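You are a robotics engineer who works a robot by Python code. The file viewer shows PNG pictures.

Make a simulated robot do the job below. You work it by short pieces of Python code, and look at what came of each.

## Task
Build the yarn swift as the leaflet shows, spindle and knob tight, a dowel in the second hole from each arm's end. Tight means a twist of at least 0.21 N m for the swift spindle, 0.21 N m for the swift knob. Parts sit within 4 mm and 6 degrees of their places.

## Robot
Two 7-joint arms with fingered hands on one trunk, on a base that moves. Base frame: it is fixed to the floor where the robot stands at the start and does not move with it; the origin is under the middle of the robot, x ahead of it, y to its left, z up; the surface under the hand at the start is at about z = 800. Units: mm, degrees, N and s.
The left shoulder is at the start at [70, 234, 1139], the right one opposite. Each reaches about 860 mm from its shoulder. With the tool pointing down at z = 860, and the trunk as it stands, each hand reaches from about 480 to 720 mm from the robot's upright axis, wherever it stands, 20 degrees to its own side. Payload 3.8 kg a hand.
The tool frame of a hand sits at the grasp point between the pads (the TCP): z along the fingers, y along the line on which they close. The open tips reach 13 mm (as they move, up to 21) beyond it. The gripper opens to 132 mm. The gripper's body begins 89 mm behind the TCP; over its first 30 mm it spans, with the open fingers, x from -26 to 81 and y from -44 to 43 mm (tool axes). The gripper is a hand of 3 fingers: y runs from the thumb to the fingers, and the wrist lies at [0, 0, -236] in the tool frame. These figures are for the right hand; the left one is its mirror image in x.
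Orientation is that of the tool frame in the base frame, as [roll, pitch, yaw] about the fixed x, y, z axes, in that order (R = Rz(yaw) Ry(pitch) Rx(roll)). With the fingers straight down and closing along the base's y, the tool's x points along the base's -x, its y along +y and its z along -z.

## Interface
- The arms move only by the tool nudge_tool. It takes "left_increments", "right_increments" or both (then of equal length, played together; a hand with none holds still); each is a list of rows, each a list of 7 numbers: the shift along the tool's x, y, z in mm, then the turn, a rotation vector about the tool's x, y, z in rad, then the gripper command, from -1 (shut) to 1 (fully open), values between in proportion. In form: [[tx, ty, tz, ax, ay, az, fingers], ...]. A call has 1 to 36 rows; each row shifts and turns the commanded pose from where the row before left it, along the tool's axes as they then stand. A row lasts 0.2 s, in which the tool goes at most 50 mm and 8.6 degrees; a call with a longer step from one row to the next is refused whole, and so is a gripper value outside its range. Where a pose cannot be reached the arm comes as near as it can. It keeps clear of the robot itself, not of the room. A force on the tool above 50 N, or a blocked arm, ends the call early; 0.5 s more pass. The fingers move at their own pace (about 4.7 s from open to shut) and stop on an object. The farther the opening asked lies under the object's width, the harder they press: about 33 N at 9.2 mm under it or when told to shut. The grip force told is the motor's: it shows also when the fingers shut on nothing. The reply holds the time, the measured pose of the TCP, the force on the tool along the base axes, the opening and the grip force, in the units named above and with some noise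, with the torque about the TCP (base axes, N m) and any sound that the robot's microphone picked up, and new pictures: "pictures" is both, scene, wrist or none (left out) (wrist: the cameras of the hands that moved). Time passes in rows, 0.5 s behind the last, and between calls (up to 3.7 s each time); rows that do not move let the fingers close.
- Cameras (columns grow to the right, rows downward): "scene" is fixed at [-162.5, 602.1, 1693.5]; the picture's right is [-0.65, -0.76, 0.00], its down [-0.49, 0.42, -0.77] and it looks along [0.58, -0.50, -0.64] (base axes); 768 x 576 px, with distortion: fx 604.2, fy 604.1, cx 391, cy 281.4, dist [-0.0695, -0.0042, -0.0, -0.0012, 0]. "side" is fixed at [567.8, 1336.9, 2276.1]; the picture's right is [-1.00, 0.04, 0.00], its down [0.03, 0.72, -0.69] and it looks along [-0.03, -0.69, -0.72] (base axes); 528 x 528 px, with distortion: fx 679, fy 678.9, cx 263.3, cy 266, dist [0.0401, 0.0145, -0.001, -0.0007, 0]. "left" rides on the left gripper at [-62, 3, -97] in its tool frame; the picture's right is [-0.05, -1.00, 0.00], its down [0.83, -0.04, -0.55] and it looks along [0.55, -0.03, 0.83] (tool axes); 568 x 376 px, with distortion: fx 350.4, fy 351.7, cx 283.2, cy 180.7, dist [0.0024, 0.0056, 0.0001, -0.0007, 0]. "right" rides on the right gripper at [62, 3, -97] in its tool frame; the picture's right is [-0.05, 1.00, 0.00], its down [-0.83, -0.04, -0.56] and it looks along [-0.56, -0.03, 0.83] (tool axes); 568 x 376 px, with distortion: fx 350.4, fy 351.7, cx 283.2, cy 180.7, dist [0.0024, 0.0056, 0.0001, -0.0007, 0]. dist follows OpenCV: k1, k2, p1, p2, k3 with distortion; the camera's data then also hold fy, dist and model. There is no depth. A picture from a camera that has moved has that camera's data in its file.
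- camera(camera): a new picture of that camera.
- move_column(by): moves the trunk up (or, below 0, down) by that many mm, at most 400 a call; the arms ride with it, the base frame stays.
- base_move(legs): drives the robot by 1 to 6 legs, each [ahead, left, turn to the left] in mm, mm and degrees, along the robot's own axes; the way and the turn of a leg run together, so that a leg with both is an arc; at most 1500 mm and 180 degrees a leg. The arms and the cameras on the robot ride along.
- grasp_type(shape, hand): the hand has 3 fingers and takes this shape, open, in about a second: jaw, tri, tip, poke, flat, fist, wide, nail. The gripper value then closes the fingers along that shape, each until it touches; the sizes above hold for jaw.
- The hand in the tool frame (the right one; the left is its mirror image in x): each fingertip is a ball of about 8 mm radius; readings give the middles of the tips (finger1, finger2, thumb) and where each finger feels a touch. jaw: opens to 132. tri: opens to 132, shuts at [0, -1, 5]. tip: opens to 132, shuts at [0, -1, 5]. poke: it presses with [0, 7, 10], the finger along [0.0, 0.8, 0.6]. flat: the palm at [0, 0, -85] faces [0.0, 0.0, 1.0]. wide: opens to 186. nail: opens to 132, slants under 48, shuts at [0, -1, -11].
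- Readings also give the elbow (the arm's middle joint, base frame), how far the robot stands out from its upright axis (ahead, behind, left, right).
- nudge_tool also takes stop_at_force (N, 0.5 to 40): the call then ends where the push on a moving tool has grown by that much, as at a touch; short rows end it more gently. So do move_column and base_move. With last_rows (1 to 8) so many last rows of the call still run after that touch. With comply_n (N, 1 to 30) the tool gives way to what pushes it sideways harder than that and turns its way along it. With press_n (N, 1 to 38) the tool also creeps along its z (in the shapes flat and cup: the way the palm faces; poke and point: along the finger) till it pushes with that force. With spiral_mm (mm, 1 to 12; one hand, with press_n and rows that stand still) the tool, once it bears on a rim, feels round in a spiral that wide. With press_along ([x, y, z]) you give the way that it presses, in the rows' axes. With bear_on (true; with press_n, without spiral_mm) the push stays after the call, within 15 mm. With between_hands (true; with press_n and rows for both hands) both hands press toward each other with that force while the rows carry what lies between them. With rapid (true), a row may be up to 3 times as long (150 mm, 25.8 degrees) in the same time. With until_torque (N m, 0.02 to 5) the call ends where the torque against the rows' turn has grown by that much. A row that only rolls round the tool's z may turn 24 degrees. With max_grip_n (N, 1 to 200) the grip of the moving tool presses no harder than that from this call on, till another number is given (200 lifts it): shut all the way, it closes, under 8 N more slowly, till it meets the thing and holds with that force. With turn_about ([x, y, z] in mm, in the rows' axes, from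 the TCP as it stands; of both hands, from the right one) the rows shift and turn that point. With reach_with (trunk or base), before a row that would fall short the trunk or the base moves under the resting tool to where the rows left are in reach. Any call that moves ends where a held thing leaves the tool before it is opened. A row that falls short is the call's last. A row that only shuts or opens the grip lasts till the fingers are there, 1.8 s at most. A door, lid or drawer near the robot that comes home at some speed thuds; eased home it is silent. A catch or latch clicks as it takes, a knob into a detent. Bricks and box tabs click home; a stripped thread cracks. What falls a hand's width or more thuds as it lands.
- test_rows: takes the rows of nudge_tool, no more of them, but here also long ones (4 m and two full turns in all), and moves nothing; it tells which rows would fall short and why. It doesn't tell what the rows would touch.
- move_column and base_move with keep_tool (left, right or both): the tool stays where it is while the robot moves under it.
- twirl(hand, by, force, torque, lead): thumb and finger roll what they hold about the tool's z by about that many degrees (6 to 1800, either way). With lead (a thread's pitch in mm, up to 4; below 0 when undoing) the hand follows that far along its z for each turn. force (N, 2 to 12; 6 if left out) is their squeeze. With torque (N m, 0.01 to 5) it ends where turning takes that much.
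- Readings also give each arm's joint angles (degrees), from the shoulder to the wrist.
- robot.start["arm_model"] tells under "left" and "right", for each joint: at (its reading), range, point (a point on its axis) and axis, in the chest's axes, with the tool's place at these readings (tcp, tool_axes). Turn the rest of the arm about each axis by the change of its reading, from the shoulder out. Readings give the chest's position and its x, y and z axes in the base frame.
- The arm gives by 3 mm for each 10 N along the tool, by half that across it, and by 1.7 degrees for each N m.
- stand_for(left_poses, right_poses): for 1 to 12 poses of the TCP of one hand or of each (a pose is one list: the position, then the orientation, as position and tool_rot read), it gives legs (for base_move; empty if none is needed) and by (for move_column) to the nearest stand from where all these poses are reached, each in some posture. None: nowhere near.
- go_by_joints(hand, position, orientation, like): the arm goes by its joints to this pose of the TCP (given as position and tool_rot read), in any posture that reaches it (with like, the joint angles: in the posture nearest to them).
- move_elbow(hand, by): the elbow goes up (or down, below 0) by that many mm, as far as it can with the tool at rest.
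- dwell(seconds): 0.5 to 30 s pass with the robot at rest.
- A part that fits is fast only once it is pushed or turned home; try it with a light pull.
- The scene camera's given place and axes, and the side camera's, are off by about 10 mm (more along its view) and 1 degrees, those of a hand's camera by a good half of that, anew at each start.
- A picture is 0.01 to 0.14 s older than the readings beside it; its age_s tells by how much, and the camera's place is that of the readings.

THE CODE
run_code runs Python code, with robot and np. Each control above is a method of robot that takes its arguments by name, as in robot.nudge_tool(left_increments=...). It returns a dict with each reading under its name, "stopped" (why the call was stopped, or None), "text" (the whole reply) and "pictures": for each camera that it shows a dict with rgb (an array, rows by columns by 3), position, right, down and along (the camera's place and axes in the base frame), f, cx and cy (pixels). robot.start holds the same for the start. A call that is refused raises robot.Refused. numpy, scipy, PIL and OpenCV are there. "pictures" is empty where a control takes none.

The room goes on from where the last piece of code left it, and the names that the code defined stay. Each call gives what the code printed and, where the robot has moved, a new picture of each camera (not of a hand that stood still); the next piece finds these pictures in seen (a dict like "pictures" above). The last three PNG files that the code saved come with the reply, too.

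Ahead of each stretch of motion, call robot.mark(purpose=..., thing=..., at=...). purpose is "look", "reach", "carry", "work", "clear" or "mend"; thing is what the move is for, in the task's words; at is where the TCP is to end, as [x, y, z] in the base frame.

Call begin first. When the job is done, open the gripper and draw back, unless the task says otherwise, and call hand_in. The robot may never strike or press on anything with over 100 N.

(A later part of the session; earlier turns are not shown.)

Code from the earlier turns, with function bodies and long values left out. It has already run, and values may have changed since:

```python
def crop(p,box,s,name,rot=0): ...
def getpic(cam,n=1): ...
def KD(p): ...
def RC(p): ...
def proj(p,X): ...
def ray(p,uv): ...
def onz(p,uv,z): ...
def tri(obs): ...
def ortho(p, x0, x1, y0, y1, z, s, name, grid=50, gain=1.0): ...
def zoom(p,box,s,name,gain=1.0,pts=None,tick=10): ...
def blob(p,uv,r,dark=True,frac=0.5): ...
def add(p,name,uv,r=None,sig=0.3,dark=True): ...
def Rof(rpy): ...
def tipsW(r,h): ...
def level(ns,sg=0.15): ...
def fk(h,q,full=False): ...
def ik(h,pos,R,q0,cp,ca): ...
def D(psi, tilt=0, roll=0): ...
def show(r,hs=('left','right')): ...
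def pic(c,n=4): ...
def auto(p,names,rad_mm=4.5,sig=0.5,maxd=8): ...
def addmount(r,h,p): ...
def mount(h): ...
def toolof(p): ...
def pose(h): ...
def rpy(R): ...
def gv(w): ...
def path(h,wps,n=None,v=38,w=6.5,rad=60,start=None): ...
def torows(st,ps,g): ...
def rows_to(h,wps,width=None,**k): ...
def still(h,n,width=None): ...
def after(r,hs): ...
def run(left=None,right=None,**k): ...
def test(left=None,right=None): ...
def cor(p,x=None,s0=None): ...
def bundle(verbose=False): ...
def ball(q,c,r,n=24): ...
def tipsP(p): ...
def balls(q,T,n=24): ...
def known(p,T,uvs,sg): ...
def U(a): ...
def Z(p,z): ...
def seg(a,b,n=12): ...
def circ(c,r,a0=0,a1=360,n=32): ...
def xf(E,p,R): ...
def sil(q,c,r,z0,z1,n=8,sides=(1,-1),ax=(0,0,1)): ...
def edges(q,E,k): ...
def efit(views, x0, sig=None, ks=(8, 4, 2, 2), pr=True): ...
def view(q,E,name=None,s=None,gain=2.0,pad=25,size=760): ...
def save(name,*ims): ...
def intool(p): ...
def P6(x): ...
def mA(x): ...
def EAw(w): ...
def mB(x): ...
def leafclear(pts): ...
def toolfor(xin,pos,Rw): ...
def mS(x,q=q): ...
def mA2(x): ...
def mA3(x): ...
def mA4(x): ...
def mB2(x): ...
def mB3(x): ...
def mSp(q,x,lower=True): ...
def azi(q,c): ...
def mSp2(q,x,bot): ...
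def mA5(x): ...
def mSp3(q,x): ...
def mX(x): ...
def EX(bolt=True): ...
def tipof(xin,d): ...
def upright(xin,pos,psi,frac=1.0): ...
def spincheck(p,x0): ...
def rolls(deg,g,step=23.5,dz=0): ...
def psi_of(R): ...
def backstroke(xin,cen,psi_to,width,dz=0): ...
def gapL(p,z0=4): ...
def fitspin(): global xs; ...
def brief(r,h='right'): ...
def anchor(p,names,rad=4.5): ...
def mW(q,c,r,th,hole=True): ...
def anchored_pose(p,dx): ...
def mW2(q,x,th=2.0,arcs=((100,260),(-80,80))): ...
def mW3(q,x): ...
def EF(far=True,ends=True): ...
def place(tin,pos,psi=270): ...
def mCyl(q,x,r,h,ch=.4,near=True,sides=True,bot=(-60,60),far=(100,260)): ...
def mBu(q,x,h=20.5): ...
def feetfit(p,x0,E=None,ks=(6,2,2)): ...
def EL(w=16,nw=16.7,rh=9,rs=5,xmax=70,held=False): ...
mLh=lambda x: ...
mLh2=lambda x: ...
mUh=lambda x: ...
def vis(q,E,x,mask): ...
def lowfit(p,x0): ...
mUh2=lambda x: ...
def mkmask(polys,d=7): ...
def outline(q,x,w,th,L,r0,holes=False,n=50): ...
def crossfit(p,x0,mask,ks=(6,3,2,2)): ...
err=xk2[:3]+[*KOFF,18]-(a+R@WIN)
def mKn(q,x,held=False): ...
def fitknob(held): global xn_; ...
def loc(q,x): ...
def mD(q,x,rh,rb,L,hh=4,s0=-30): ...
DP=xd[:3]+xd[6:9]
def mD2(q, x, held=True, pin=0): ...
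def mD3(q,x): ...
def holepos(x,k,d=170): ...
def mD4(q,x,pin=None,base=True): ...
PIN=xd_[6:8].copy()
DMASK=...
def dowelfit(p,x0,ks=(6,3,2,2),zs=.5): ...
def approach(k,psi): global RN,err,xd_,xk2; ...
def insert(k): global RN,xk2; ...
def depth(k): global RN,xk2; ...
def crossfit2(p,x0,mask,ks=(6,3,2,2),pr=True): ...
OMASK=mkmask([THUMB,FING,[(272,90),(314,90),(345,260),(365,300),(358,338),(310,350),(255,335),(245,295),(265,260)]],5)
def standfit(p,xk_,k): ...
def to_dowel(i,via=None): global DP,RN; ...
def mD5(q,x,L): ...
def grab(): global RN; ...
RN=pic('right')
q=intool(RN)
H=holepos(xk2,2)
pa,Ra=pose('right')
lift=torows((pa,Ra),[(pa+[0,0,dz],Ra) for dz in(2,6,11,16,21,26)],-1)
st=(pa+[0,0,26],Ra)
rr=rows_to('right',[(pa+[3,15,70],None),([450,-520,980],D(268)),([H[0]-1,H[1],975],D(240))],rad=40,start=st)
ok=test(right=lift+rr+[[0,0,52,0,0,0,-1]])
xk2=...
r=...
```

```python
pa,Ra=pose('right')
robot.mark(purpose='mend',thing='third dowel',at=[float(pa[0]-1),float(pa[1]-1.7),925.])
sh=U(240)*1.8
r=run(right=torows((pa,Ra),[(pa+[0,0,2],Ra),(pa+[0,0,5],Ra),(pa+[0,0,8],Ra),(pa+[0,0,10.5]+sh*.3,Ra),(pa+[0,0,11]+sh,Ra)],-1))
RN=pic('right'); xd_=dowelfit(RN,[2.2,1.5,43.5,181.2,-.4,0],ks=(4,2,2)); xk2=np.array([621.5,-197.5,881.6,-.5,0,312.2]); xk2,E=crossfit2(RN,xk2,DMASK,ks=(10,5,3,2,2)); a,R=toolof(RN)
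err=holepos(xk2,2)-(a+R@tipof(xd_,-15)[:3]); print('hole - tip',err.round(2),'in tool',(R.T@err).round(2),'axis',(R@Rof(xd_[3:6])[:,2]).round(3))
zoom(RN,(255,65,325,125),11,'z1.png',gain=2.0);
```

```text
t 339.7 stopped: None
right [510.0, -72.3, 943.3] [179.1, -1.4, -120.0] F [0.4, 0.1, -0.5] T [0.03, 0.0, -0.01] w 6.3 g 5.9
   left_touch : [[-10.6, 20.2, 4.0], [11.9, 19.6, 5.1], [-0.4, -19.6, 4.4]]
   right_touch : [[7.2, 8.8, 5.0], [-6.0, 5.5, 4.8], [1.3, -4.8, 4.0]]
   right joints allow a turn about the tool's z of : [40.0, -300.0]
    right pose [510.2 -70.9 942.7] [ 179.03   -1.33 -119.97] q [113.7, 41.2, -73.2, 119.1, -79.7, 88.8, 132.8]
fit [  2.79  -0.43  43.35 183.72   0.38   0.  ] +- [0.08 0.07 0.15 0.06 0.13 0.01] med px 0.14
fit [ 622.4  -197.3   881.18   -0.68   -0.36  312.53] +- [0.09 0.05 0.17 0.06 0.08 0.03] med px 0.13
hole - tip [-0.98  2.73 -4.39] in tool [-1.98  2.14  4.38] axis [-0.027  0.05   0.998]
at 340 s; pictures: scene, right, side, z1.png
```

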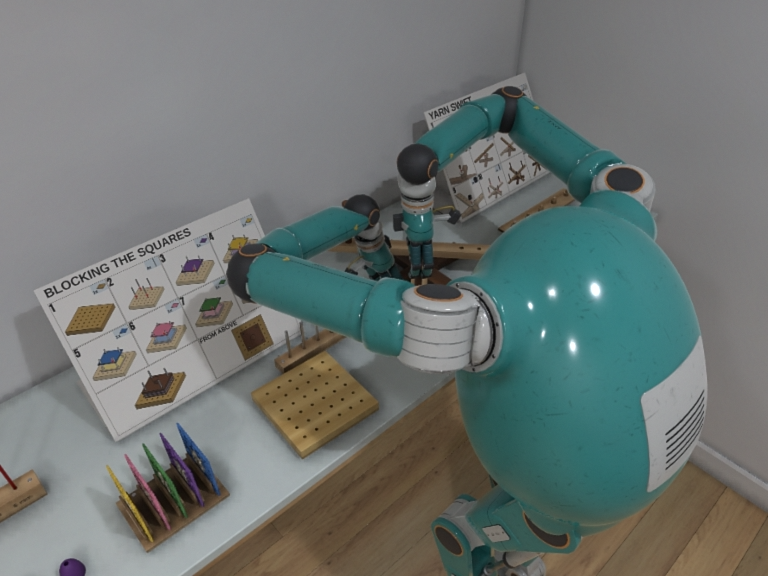

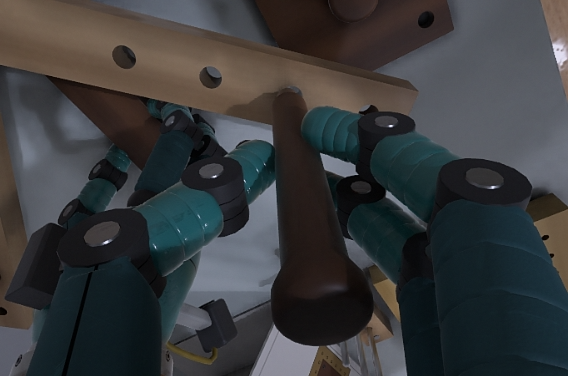

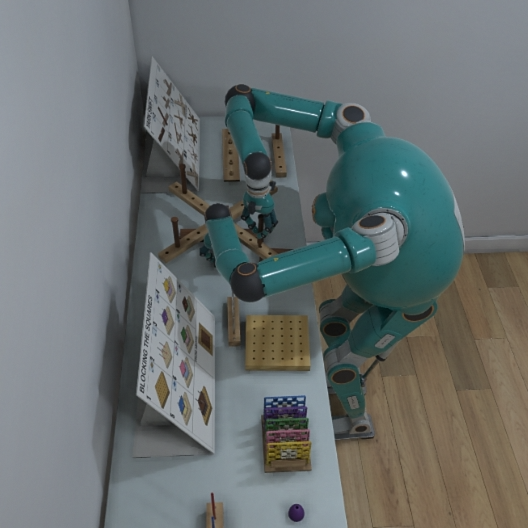

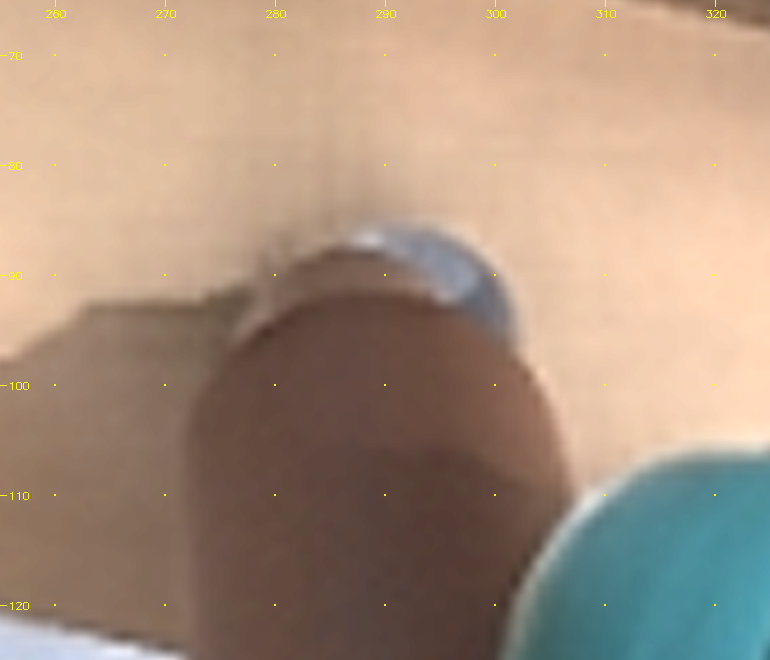

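```python
print(PIN)
def meas(k,ks=(4,2,2)):
    global RN,xd_,xk2,err,errc
    RN=pic('right'); xd_=dowelfit(RN,xd_,ks=ks); xk2,E=crossfit2(RN,xk2,DMASK,ks=(8,5,3,2,2)); a,R=toolof(RN)
    err=holepos(xk2,k)-(a+R@tipof(xd_,-15)[:3]); errc=err-R@np.array([-1.4,0,2.8])
    print('hole - tip',err.round(2),'corrected, in tool',(R.T@errc).round(2),'axis',(R@Rof(xd_[3:6])[:,2]).round(3),'hole z',holepos(xk2,k)[2].round(1))
    return zoom(RN,(255,65,325,125),11,'z1.png',gain=2.0)
from scipy.spatial.transform import Rotation as Rot_
a,R=toolof(RN)
tipT=tipof(xd_,-15)[:3]+np.array([-1.4,0,2.8]); ax=R@Rof(xd_[3:6])[:,2]
w=np.cross(ax,[0,0,1.]); print(np.degrees(w))
Hh=holepos(xk2,2); t0=a+R@tipT; t1=Hh+[0,0,2.0]
ps_=[]
for s in(.25,.65,1.):
    Rs=Rot_.from_rotvec(w*s).as_matrix()@R; ps_.append((t0+(t1-t0)*s-Rs@tipT,Rs))
rr=torows((a,R),ps_,-1); print(np.array(rr).round(3))
r=run(right=rr)
meas(2);
```

```text
[13.07814248  4.85360855]
[ 2.84706593  1.52542679 -0.        ]
[[ 0.321 -0.188 -0.127 -0.012 -0.007 -0.    -1.   ]
 [ 0.512 -0.299 -0.185 -0.019 -0.012 -0.001 -1.   ]
 [ 0.446 -0.259 -0.147 -0.017 -0.01  -0.001 -1.   ]]
t 340.8 stopped: None
right [509.2, -74.2, 944.1] [176.0, 0.4, -120.1] F [0.5, 0.0, -0.8] T [0.03, 0.01, 0.02] w 6.3 g 5.8
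   left_touch : [[-11.3, 19.8, 3.9], [11.5, 20.0, 4.7], [0.5, -20.0, 4.1]]
   right_touch : [[7.2, 8.7, 5.5], [-6.7, 4.4, 4.0], [0.6, -5.6, 4.7]]
   right joints allow a turn about the tool's z of : [40.0, -300.0]
    right pose [510.5 -72.7 943.6] [ 176.04    0.36 -120.07] q [111.8, 43.5, -71.8, 119.9, -79.1, 86.8, 131.0]
fit [  2.81  -0.38  43.35 183.66   0.39   0.  ] +- [0.08 0.07 0.15 0.06 0.13 0.01] med px 0.17
fit [ 622.58 -197.57  881.73   -0.8    -0.45  312.34] +- [0.09 0.05 0.2  0.08 0.09 0.03] med px 0.14
hole - tip [ 1.16  1.64 -4.97] corrected, in tool [-0.57 -0.52  2.16] axis [ 0.005 -0.002  1.   ] hole z 880.4
at 341 s; pictures: scene, side, z1.png
```

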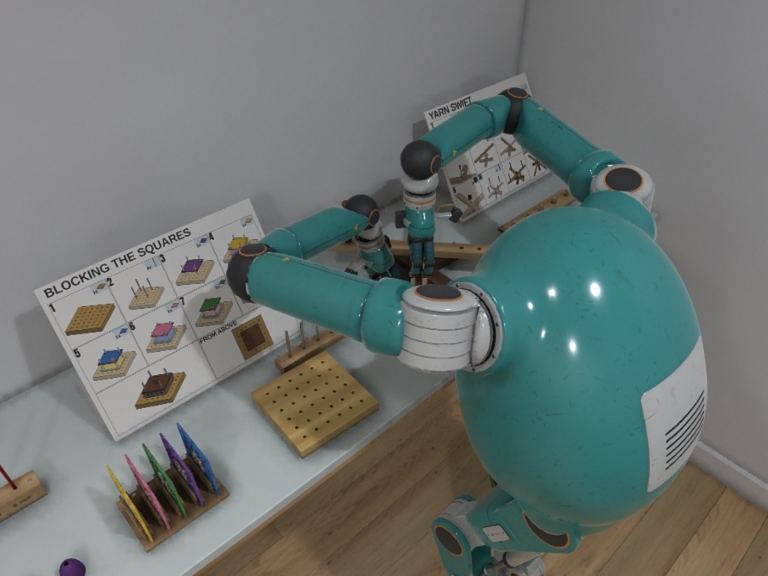

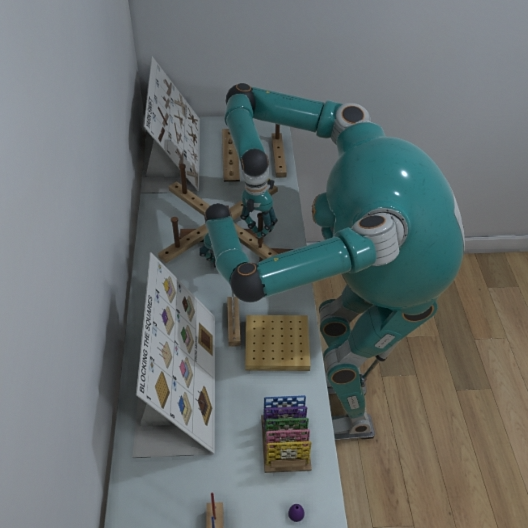

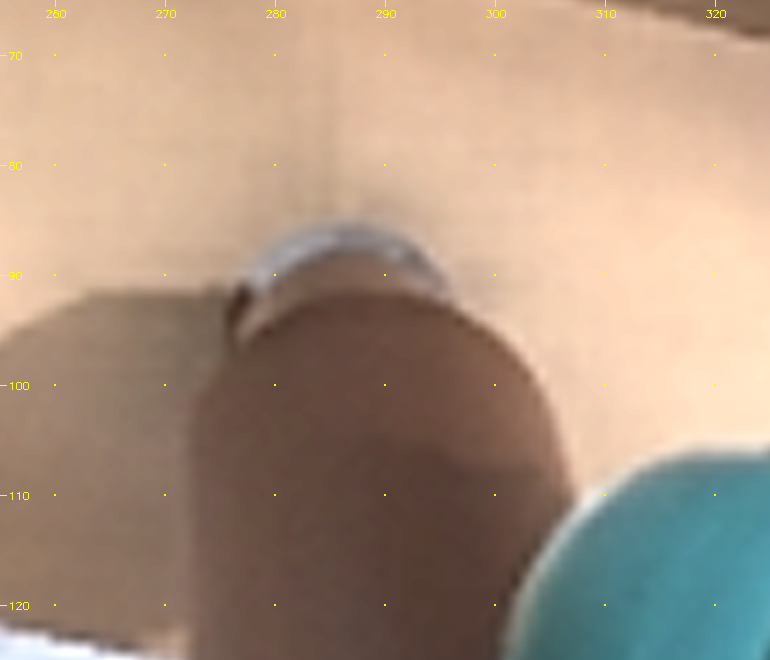

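```python
def ins2(k):
    pa,Ra=pose('right'); h=-errc[2]
    r=run(right=torows((pa,Ra),[(pa+[.8*errc[0],.8*errc[1],-dz],Ra) for dz in(h*.5,h,h+1.5,h+3,h+5)],-1),stop_at_force=3)
    meas(k)
    if errc[2]>3.0:
        pa,Ra=pose('right'); t=15-errc[2]+1.5
        r=run(right=torows((pa,Ra),[(pa+[0,0,-t*s],Ra) for s in(.2,.42,.64,.85,1)],-1),stop_at_force=3)
        meas(k)
H=holepos(xk2,2)
robot.mark(purpose='carry',thing='third dowel',at=[float(H[0]),float(H[1]),925.])
ins2(2)
```

```text
t 342.1 stopped: None
right [510.3, -71.8, 935.6] [176.0, 0.4, -120.1] F [-0.1, -0.1, 0.6] T [0.03, 0.02, 0.01] w 6.8 g 5.8
   left_touch : [[-10.7, 20.5, 3.5], [12.4, 19.9, 5.1], [0.3, -20.2, 4.6]]
   right_touch : [[6.8, 8.3, 4.5], [-5.8, 5.3, 4.5], [0.9, -4.8, 4.4]]
   right joints allow a turn about the tool's z of : [40.0, -130.0]
    right pose [509.8 -73.8 937.7] [ 176.14    0.37 -120.1 ] q [111.1, 43.1, -72.4, 119.8, -80.2, 86.4, 131.0]
fit [  2.27   0.32  43.28 182.82  -1.04  -0.  ] +- [0.15 0.08 0.16 0.06 0.15 0.01] med px 0.27
fit [ 621.52 -199.13  882.71   -1.23   -2.35  312.26] +- [0.1  0.05 0.21 0.09 0.1  0.03] med px 0.13
hole - tip [ 1.3   0.   -3.73] corrected, in tool [ 0.77 -1.38  0.85] axis [ 0.003 -0.03   1.   ] hole z 875.7
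at 342 s; pictures: scene, right, side, z1.png
```

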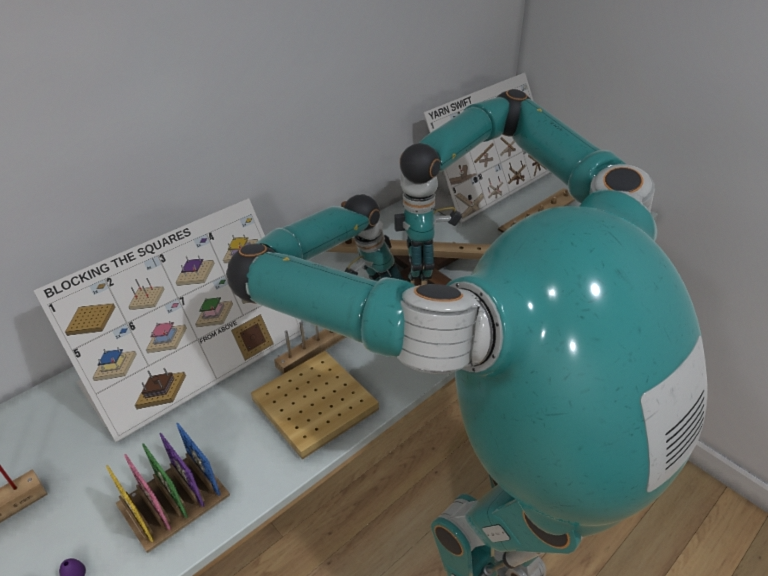

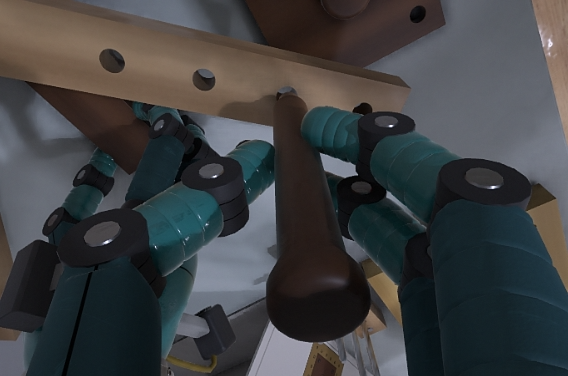

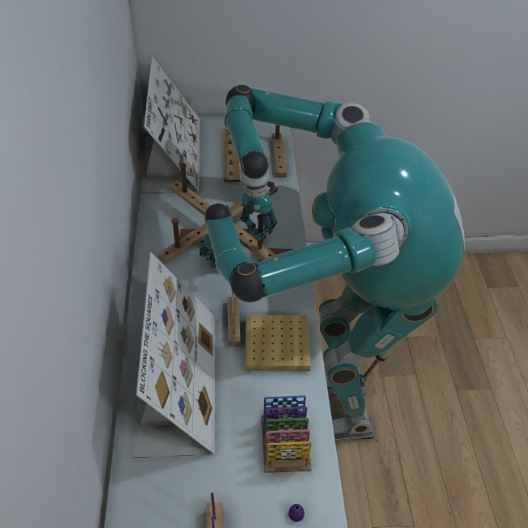

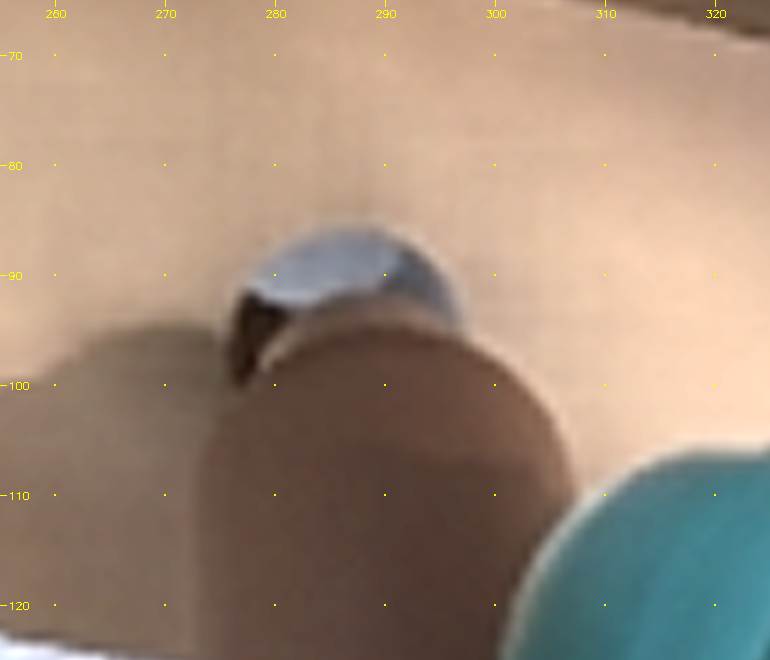

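```python
pa,Ra=pose('right'); d=Ra@np.array([2.8,-1.7,0]); d[2]=0
robot.mark(purpose='mend',thing='third dowel',at=(pa+d).tolist())
r=run(right=torows((pa,Ra),[(pa+d*s,Ra) for s in(.2,.4,.6,.8,1)],-1))
meas(2,ks=(7,4,2,2));
```

```text
t 343.2 stopped: None
right [508.9, -74.5, 936.5] [176.0, 0.4, -120.1] F [-0.2, 0.1, -1.0] T [-0.02, -0.01, 0.01] w 6.9 g 5.7
   left_touch : [[-10.8, 20.0, 3.9], [11.4, 20.1, 5.3], [-0.3, -20.7, 3.0]]
   right_touch : [[6.4, 7.7, 4.8], [-5.9, 5.3, 4.5], [1.4, -4.9, 4.2]]
   right joints allow a turn about the tool's z of : [40.0, -140.0]
    right pose [509.3 -75.2 936.9] [ 176.11    0.41 -120.02] q [111.0, 43.6, -72.3, 120.2, -80.2, 86.4, 130.9]
fit [  1.    -0.03  43.21 183.07  -1.88  -0.  ] +- [0.11 0.08 0.16 0.06 0.14 0.01] med px 0.39
fit [ 621.83 -198.41  882.05   -0.76    0.79  312.44] +- [0.1  0.06 0.22 0.1  0.11 0.04] med px 0.13
hole - tip [0.53 0.8  5.59] corrected, in tool [ 0.41  0.32 -8.38] axis [-0.008 -0.042  0.999] hole z 884.4
at 343 s; pictures: scene, side, z1.png
```

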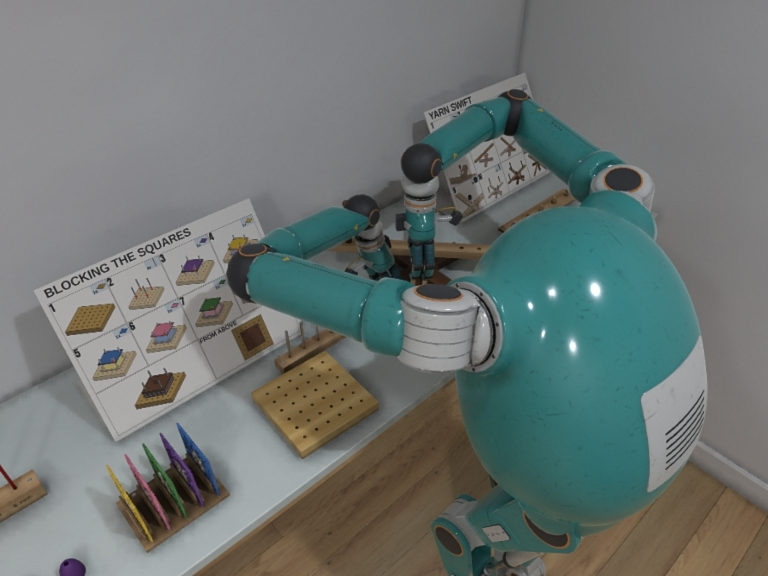

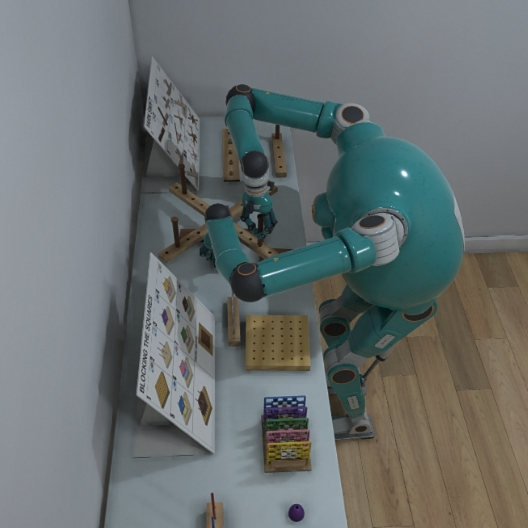

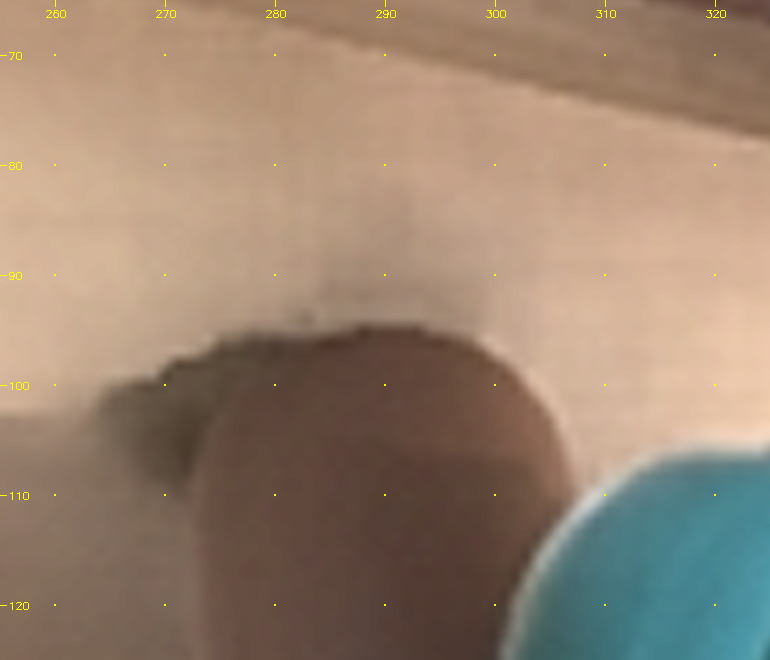

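```python
a,R=toolof(RN); tipT=tipof(xd_,-15)[:3]+np.array([-1.0,0,2.8]); ax=R@Rof(xd_[3:6])[:,2]
w=np.cross(ax,[0,0,1.])*.7; t0=a+R@tipT
ps_=[]
for s,dz in((.3,1.5),(.7,4),(1,6.5),(1,9),(1,11.5)):
    Rs=Rot_.from_rotvec(w*s).as_matrix()@R; ps_.append((t0+[0,0,-dz]-Rs@tipT,Rs))
robot.mark(purpose='carry',thing='third dowel',at=ps_[-1][0].tolist())
r=run(right=torows((a,R),ps_,-1),stop_at_force=3)
meas(2,ks=(7,4,2,2));
```

```text
t 344.5 stopped: None
right [511.3, -74.0, 925.2] [176.8, -1.4, -120.1] F [-1.1, 0.2, 1.9] T [-0.02, 0.03, -0.02] w 6.9 g 5.2
   left_touch : [[-10.7, 19.5, 3.4], [11.7, 20.1, 4.9], [-0.5, -19.1, 4.3]]
   right_touch : [[7.3, 8.6, 4.8], [-6.3, 5.1, 4.6], [0.7, -5.8, 4.3]]
   right joints allow a turn about the tool's z of : [40.0, -130.0]
    right pose [509.6 -73.5 926.7] [ 176.75   -1.3  -120.14] q [110.8, 41.9, -73.8, 119.0, -81.0, 87.0, 131.3]
fit [  0.56   0.69  43.19 182.15  -2.33  -0.  ] +- [0.11 0.08 0.16 0.06 0.14 0.01] med px 0.44
fit [ 620.88 -197.8   881.97    0.88   -0.26  312.44] +- [0.1  0.06 0.3  0.15 0.14 0.05] med px 0.12
hole - tip [ 0.12  0.52 12.55] corrected, in tool [  1.18   0.86 -15.33] axis [ 0.008 -0.025  1.   ] hole z 881.2
at 345 s; pictures: scene, right, side, z1.png
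```

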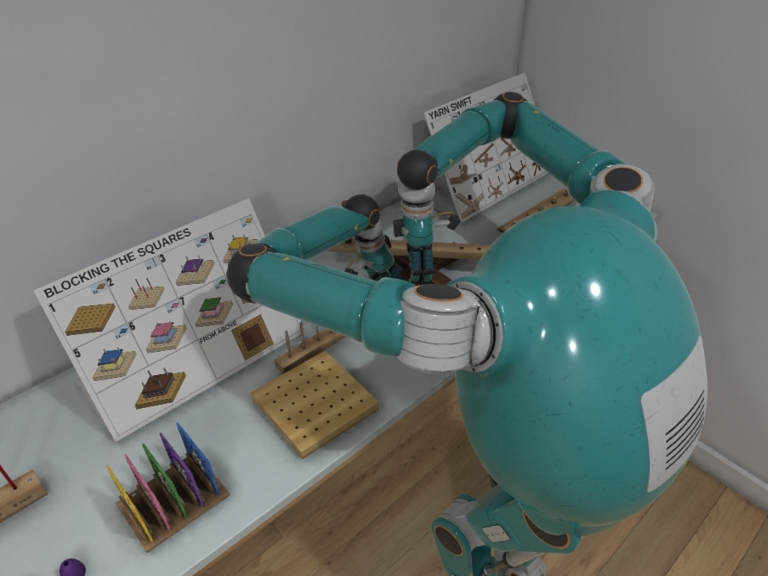

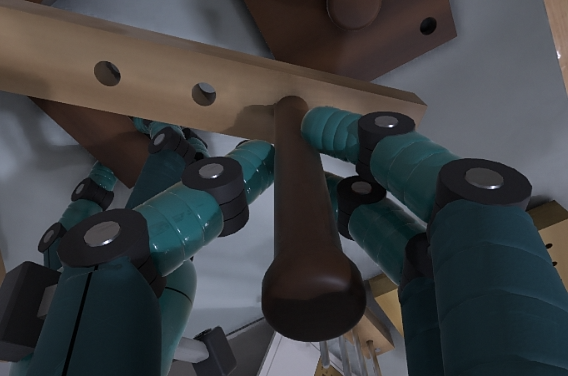

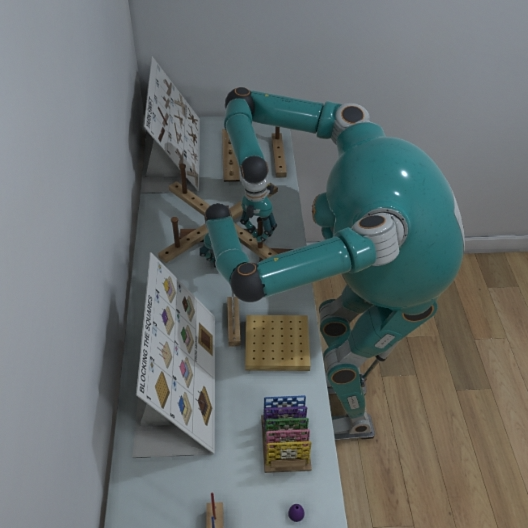

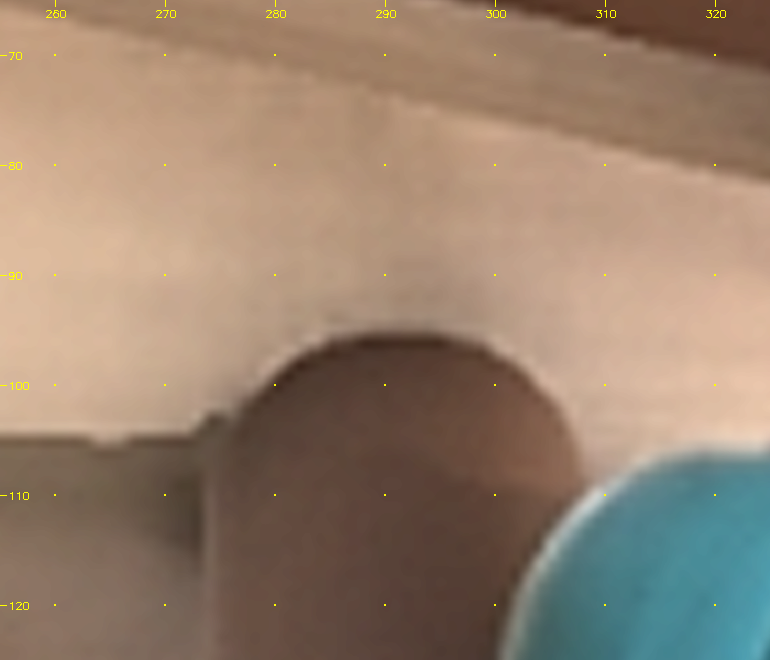

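```python
pa,Ra=pose('right')
robot.mark(purpose='clear',thing='third dowel',at=[float(pa[0]),float(pa[1]),1045.])
r=run(right=still('right',1,34))
p=pic('right'); xk2,E=crossfit2(p,xk2,OMASK,ks=(10,5,3,2,2)); E2=standfit(p,xk2,2); print(holepos(xk2,2), pose('right')[0])
save('z.png',view(cor(p),E2,gain=2.0))
```

```text
t 345.9 stopped: None
right [511.3, -74.3, 925.0] [176.8, -1.4, -120.1] F [0.0, -0.2, 0.3] T [0.01, 0.03, 0.0] w 34.0 g 0.0
   left_mean force : [-0.05, -0.14, 0.38]
   left_touch : [[-11.0, 19.7, 4.3], [12.1, 20.4, 4.9], [0.4, -20.1, 4.2]]
   right_mean force : [-0.17, 0.22, 0.39]
   right joints allow a turn about the tool's z of : [40.0, -130.0]
    right pose [509.6 -73.8 926.5] [ 176.76   -1.3  -120.14] q [110.8, 41.9, -73.9, 119.1, -81.0, 87.0, 131.3]
fit [ 621.18 -197.71  882.09    0.77    0.09  313.07] +- [0.1  0.08 0.37 0.21 0.24 0.07] med px 0.13
gap, side [-1.39  0.39] tilt [-1.69  1.16]
[505.07859501 -73.52456123 882.34923436] [509.56960973 -73.78847242 926.5113104 ]
at 346 s; pictures: scene, right, side, z.png
```

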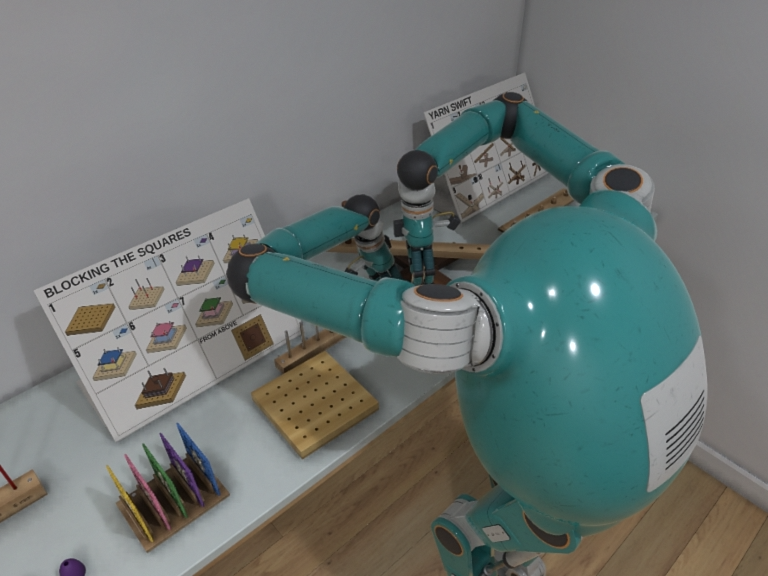

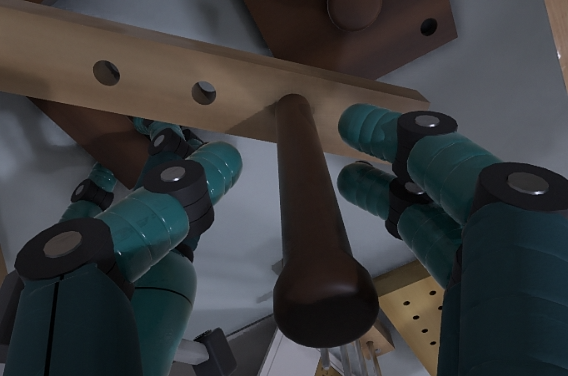

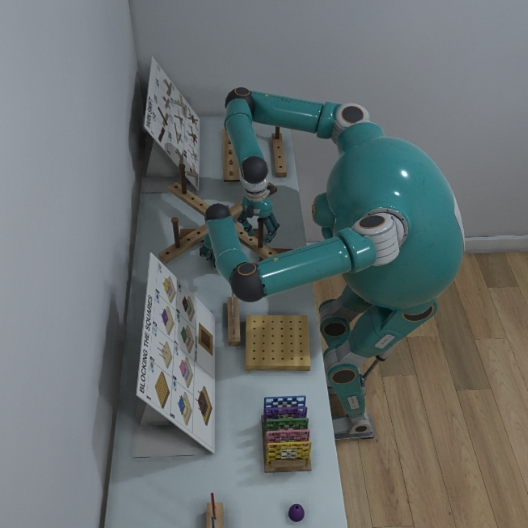

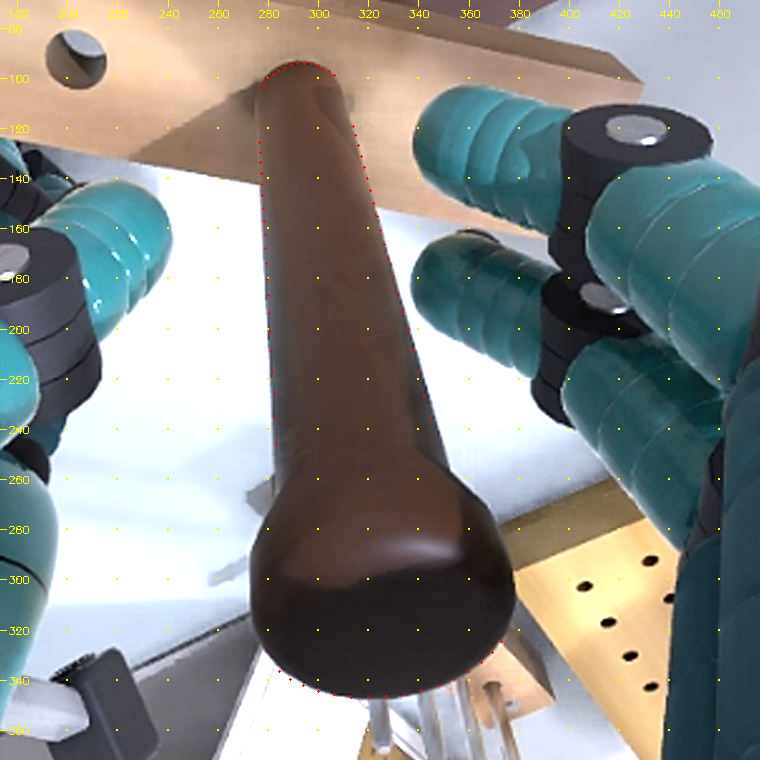

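```python
im=to_dowel(3)
save('z.png',im); print(DP)
```

```text
every row is in reach
right fingertips at the last pose, as now bent (base frame): [[398.0, -700.0, 864.0], [398.0, -676.0, 864.0], [449.0, -688.0, 865.0]]
t 351.6 stopped: None
right [422.3, -689.1, 966.6] [-180.0, 0.3, -89.9] F [0.5, -0.9, 0.1] T [0.02, 0.0, 0.03] w 35.7 g 0.0
   left_touch : [[-10.9, 21.1, 4.6], [12.5, 20.0, 4.9], [0.4, -20.5, 4.1]]
   right joints allow a turn about the tool's z of : [210.0, -160.0]
    right pose [ 422.7 -689.5  966.3] [-179.88    0.32  -89.92] q [89.3, 136.4, -87.0, 103.3, -67.0, 76.9, -15.0]
fit [ 420.6  -690.2   930.12] +- [0.04 0.16 0.37] med px 0.17
[ 420.59611332 -690.19736799  930.11809609]
at 352 s; pictures: scene, right, side, z.png
```

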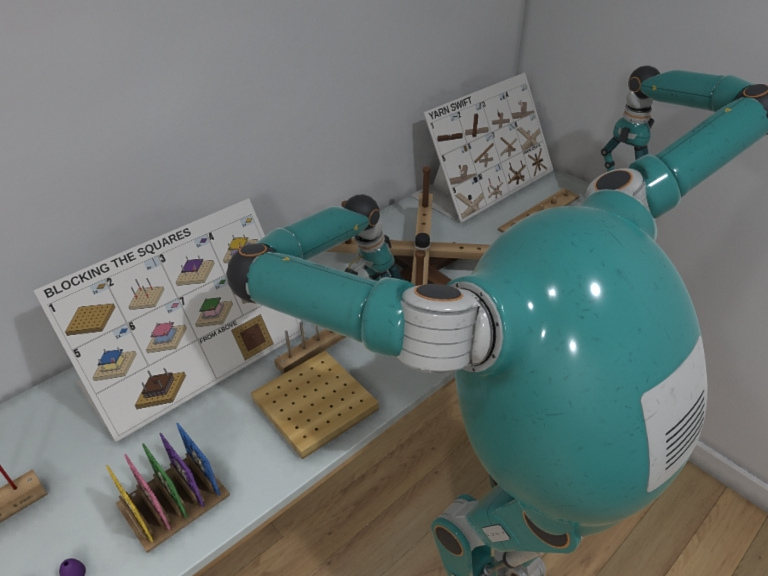

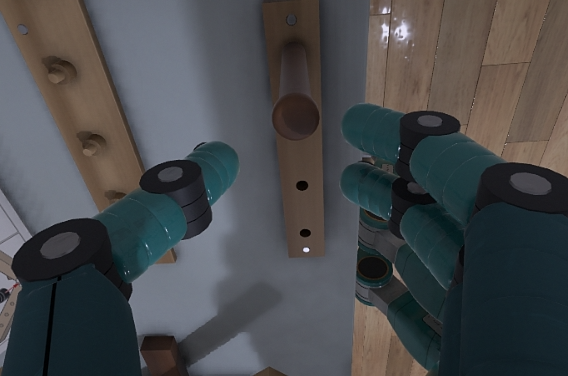

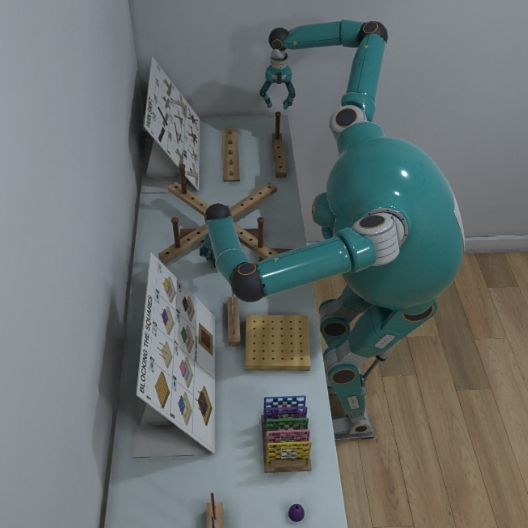

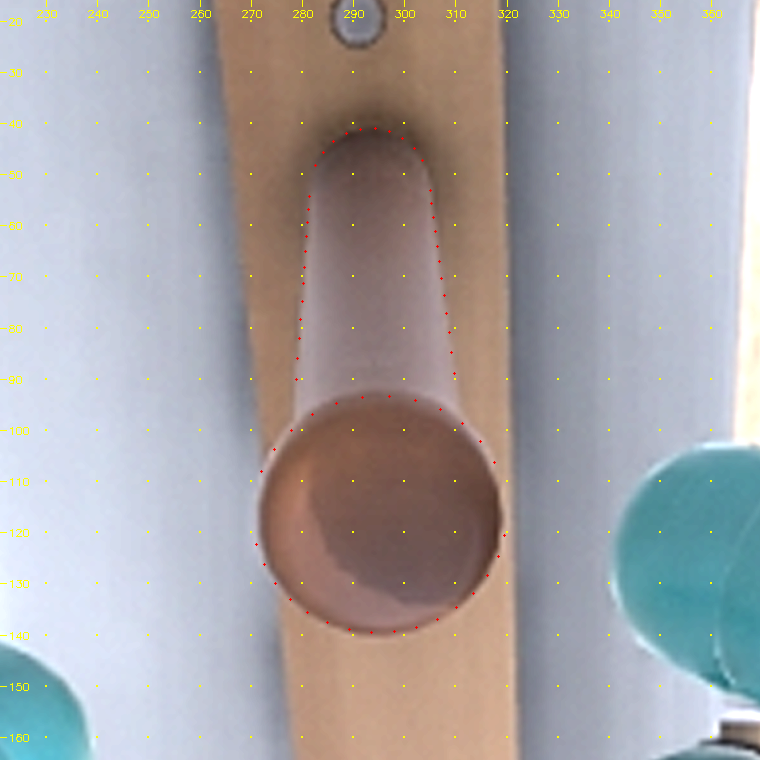

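```python
pT,RT_=place([.4,1.5,-59],Z(DP,930.1)); print(pT)
r=run(right=rows_to('right',[(pT+[0,0,78],RT_),(pT,None)],n=6,rad=6))
RN=pic('right'); q=intool(RN); x=efit([(q,lambda x:mD3(q,x))],[-.3,1.6,46,180,0,0],[3,3,.7,.3,.2,.01],ks=(10,5,2,2))
save('z.png',view(q,mD3(q,x),gain=2.0))
```

```text
[ 422.09611332 -689.79736799  871.1       ]
t 353.2 stopped: None
right [421.8, -688.3, 869.4] [-179.9, -0.4, -89.9] F [1.0, -0.4, 0.2] T [0.03, -0.01, -0.03] w 35.7 g 0.1
   left_touch : [[-10.4, 21.0, 4.6], [11.5, 19.8, 5.0], [0.3, -19.9, 4.2]]
   right joints allow a turn about the tool's z of : [190.0, -160.0]
    right pose [ 421.2 -689.5  871.5] [-179.93   -0.48  -89.95] q [86.7, 131.0, -100.3, 105.6, -70.8, 59.5, -13.0]
fit [ -2.26   1.65  46.68 179.73  -0.1    0.  ] +- [0.32 0.08 0.18 0.07 0.19 0.01] med px 0.43
at 353 s; pictures: scene, right, side, z.png
```

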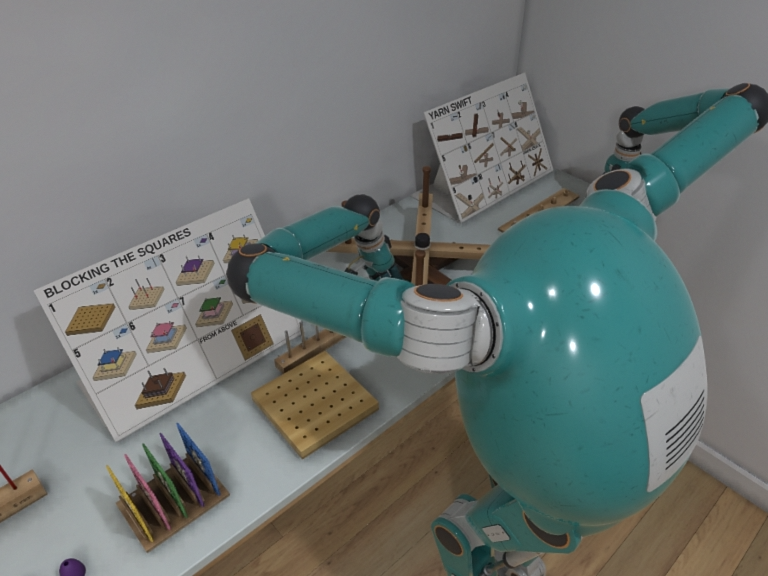

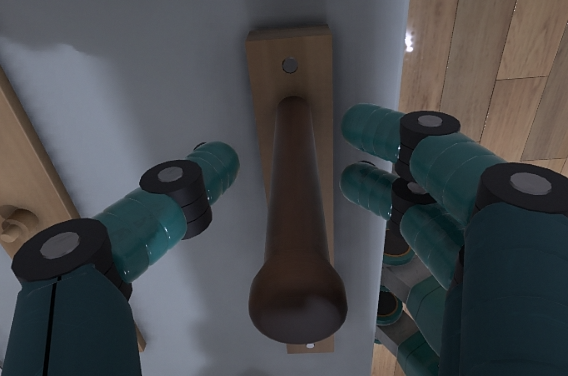

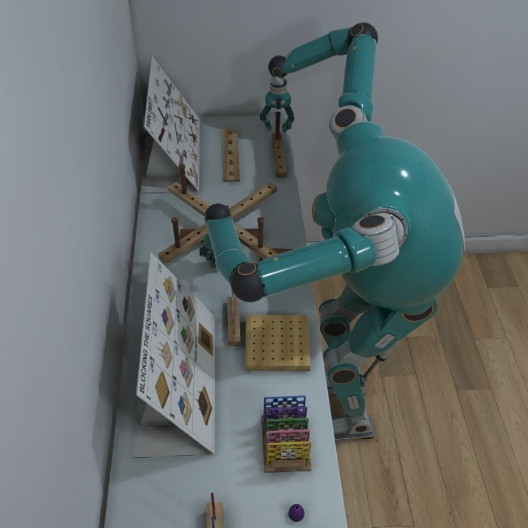

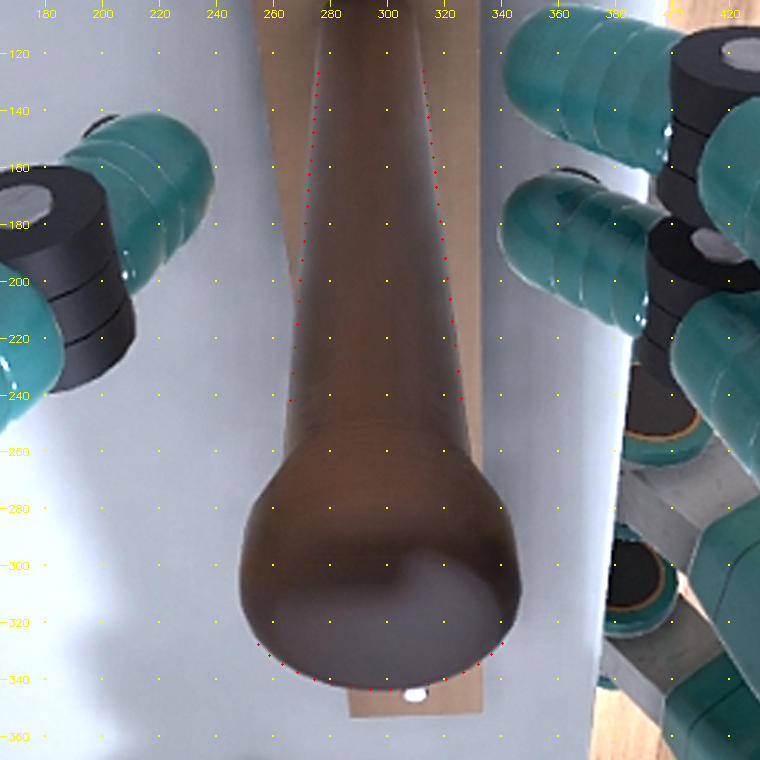

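```python
r=run(right=[[-.5,0,0,0,0,0,gv(26)]]+still('right',3,0),max_grip_n=9)
tc=np.array(r['right_touch']) if r.get('right_touch') is not None else None
if tc is not None and tc.shape==(3,3) and r['right_grip_force']>4:
    xk2=np.array([621,-198.5,881.6,0,0,313.1]); H=holepos(xk2,3)
    pa,Ra=pose('right')
    lift=torows((pa,Ra),[(pa+[0,0,dz],Ra) for dz in(2,6,11,16,21,26)],-1)
    st=(pa+[0,0,26],Ra)
    rr=rows_to('right',[(pa+[3,15,70],None),([445,-570,975],D(270)),([H[0]+.5,H[1],975],None)],rad=40,start=st)
    ok=test(right=lift+rr+[[0,0,52,0,0,0,-1]]); print(H,len(lift+rr),ok)
    if ok:
        robot.mark(purpose='carry',thing='fourth dowel',at=[float(H[0]),float(H[1]),926.])
        r=run(right=lift+rr)
        p=pic('right'); xd_=dowelfit(p,[0,1.2,45,181.5,0,0],ks=(9,5,3,2,2)); xk2,E=crossfit2(p,xk2,DMASK,ks=(10,6,4,2,2)); print(xk2,holepos(xk2,3))
```

```text
t 355.8 stopped: None
right [421.6, -688.4, 869.7] [-179.9, -0.4, -89.9] F [0.1, 0.2, 0.9] T [-0.02, 0.02, -0.02] w 5.5 g 9.4
   left_mean force : [0.23, 0.17, 0.76]
   left_touch : [[-11.4, 20.5, 3.5], [12.1, 19.8, 4.9], [-0.2, -19.2, 4.2]]
   right_mean force : [-0.13, -0.05, -0.07]
   right_touch : [[6.9, 6.4, 5.0], [-6.0, 7.7, 5.0], [-0.5, -5.1, 4.3]]
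   right joints allow a turn about the tool's z of : [190.0, -160.0]
    right pose [ 421.  -689.7  871.7] [-179.93   -0.51  -89.96] q [86.7, 131.0, -100.3, 105.6, -70.8, 59.5, -13.0]
every row is in reach
right fingertips at the last pose, as now bent (base frame): [[488.0, -326.0, 919.0], [488.0, -302.0, 919.0], [511.0, -314.0, 920.0]]
[ 496.87241297 -314.65654153  881.6       ] 21 True
t 360.4 stopped: None
right [498.2, -312.2, 974.8] [-179.8, 0.1, -89.9] F [-0.4, -0.1, -0.4] T [-0.02, 0.01, -0.01] w 5.8 g 8.9
   left_touch : [[-11.0, 20.2, 3.3], [12.1, 19.6, 5.2], [-0.5, -20.1, 4.5]]
   right_touch : [[7.9, 6.8, 5.4], [-6.0, 7.4, 5.5], [-1.6, -5.4, 4.6]]
   right joints allow a turn about the tool's z of : [100.0, -240.0]
    right pose [ 498.9 -314.2  975.8] [-179.97    0.03  -89.95] q [99.7, 92.7, -60.8, 139.3, -71.6, 89.1, 71.5]
fit [  0.44   0.4   44.89 182.86   0.56   0.  ] +- [0.08 0.05 0.17 0.05 0.14 0.01] med px 0.12
fit [ 621.63 -198.13  881.5    -0.64   -0.19  312.87] +- [0.05 0.06 0.07 0.04 0.02 0.02] med px 0.12
[ 621.63361025 -198.12721742  881.49977403   -0.63827718   -0.19091788  312.87183289] [ 497.0478797  -313.77672858  883.39353085]
at 360 s; pictures: scene, right, side
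```

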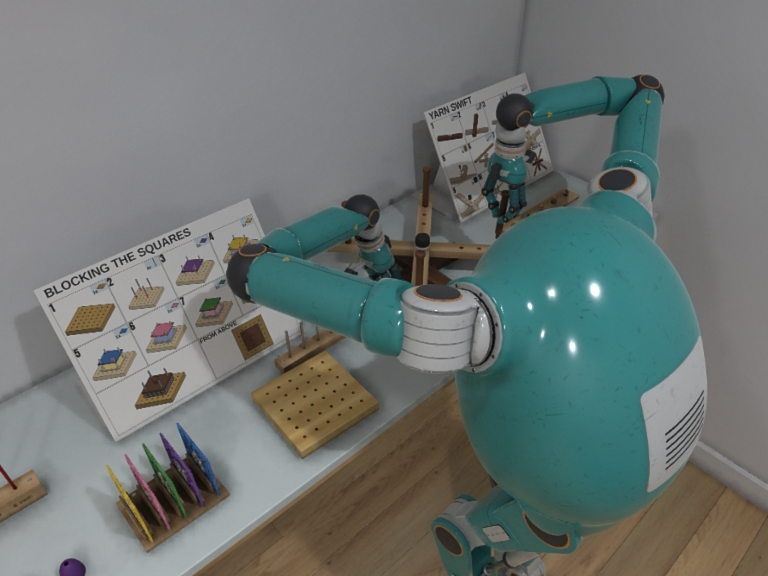

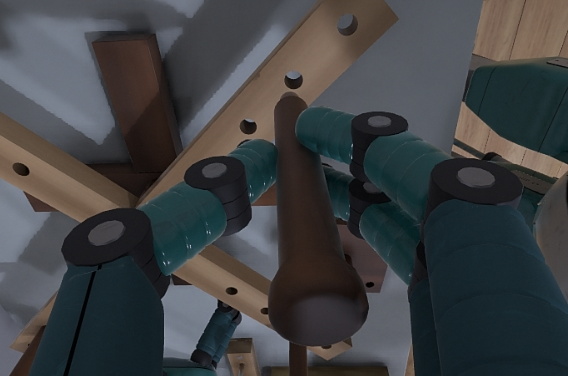

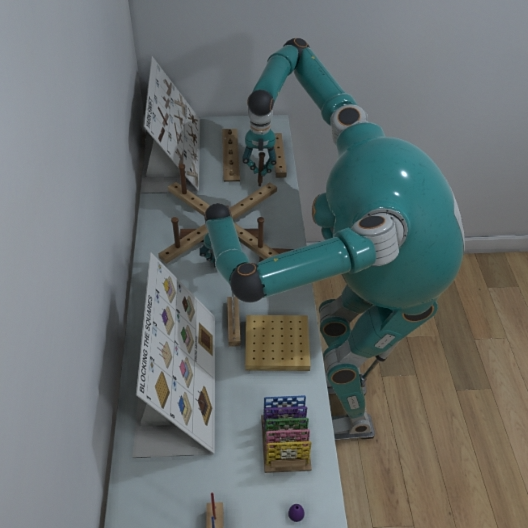

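```python
H=holepos(xk2,3); TIP=tipof(xd_[:6],-15).copy(); TIP[:3]+=[-1.5,0,2.8]
pT,RT_=upright(TIP,H+[0,0,3.5],270,1.0)
r=run(right=rows_to('right',[(pT+[0,0,12],RT_),(pT,None)],n=4,rad=5))
meas(3);
```

```text
t 361.5 stopped: None
right [499.8, -313.8, 950.4] [177.1, 0.8, -90.0] F [0.0, -1.0, -0.3] T [-0.01, -0.02, 0.04] w 5.8 g 9.1
   left_touch : [[-10.7, 20.8, 4.8], [11.7, 20.1, 5.4], [0.5, -19.9, 3.8]]
   right_touch : [[6.9, 7.4, 4.6], [-6.6, 7.0, 5.3], [-0.9, -5.2, 4.6]]
   right joints allow a turn about the tool's z of : [100.0, -240.0]
    right pose [ 499.3 -314.7  950.5] [177.03   0.68 -90.07] q [95.9, 91.5, -62.8, 137.9, -73.8, 87.1, 69.9]
fit [  0.43   0.39  45.04 182.84   0.6    0.  ] +- [0.08 0.05 0.16 0.05 0.14 0.01] med px 0.13
fit [ 621.42 -197.63  880.46   -0.88   -0.15  312.93] +- [0.05 0.06 0.07 0.06 0.03 0.02] med px 0.13
hole - tip [ 0.39  1.22 -7.52] corrected, in tool [ 0.27 -0.78  4.7 ] axis [ 0.002 -0.001  1.   ] hole z 883.1
at 362 s; pictures: scene, right, side, z1.png
```

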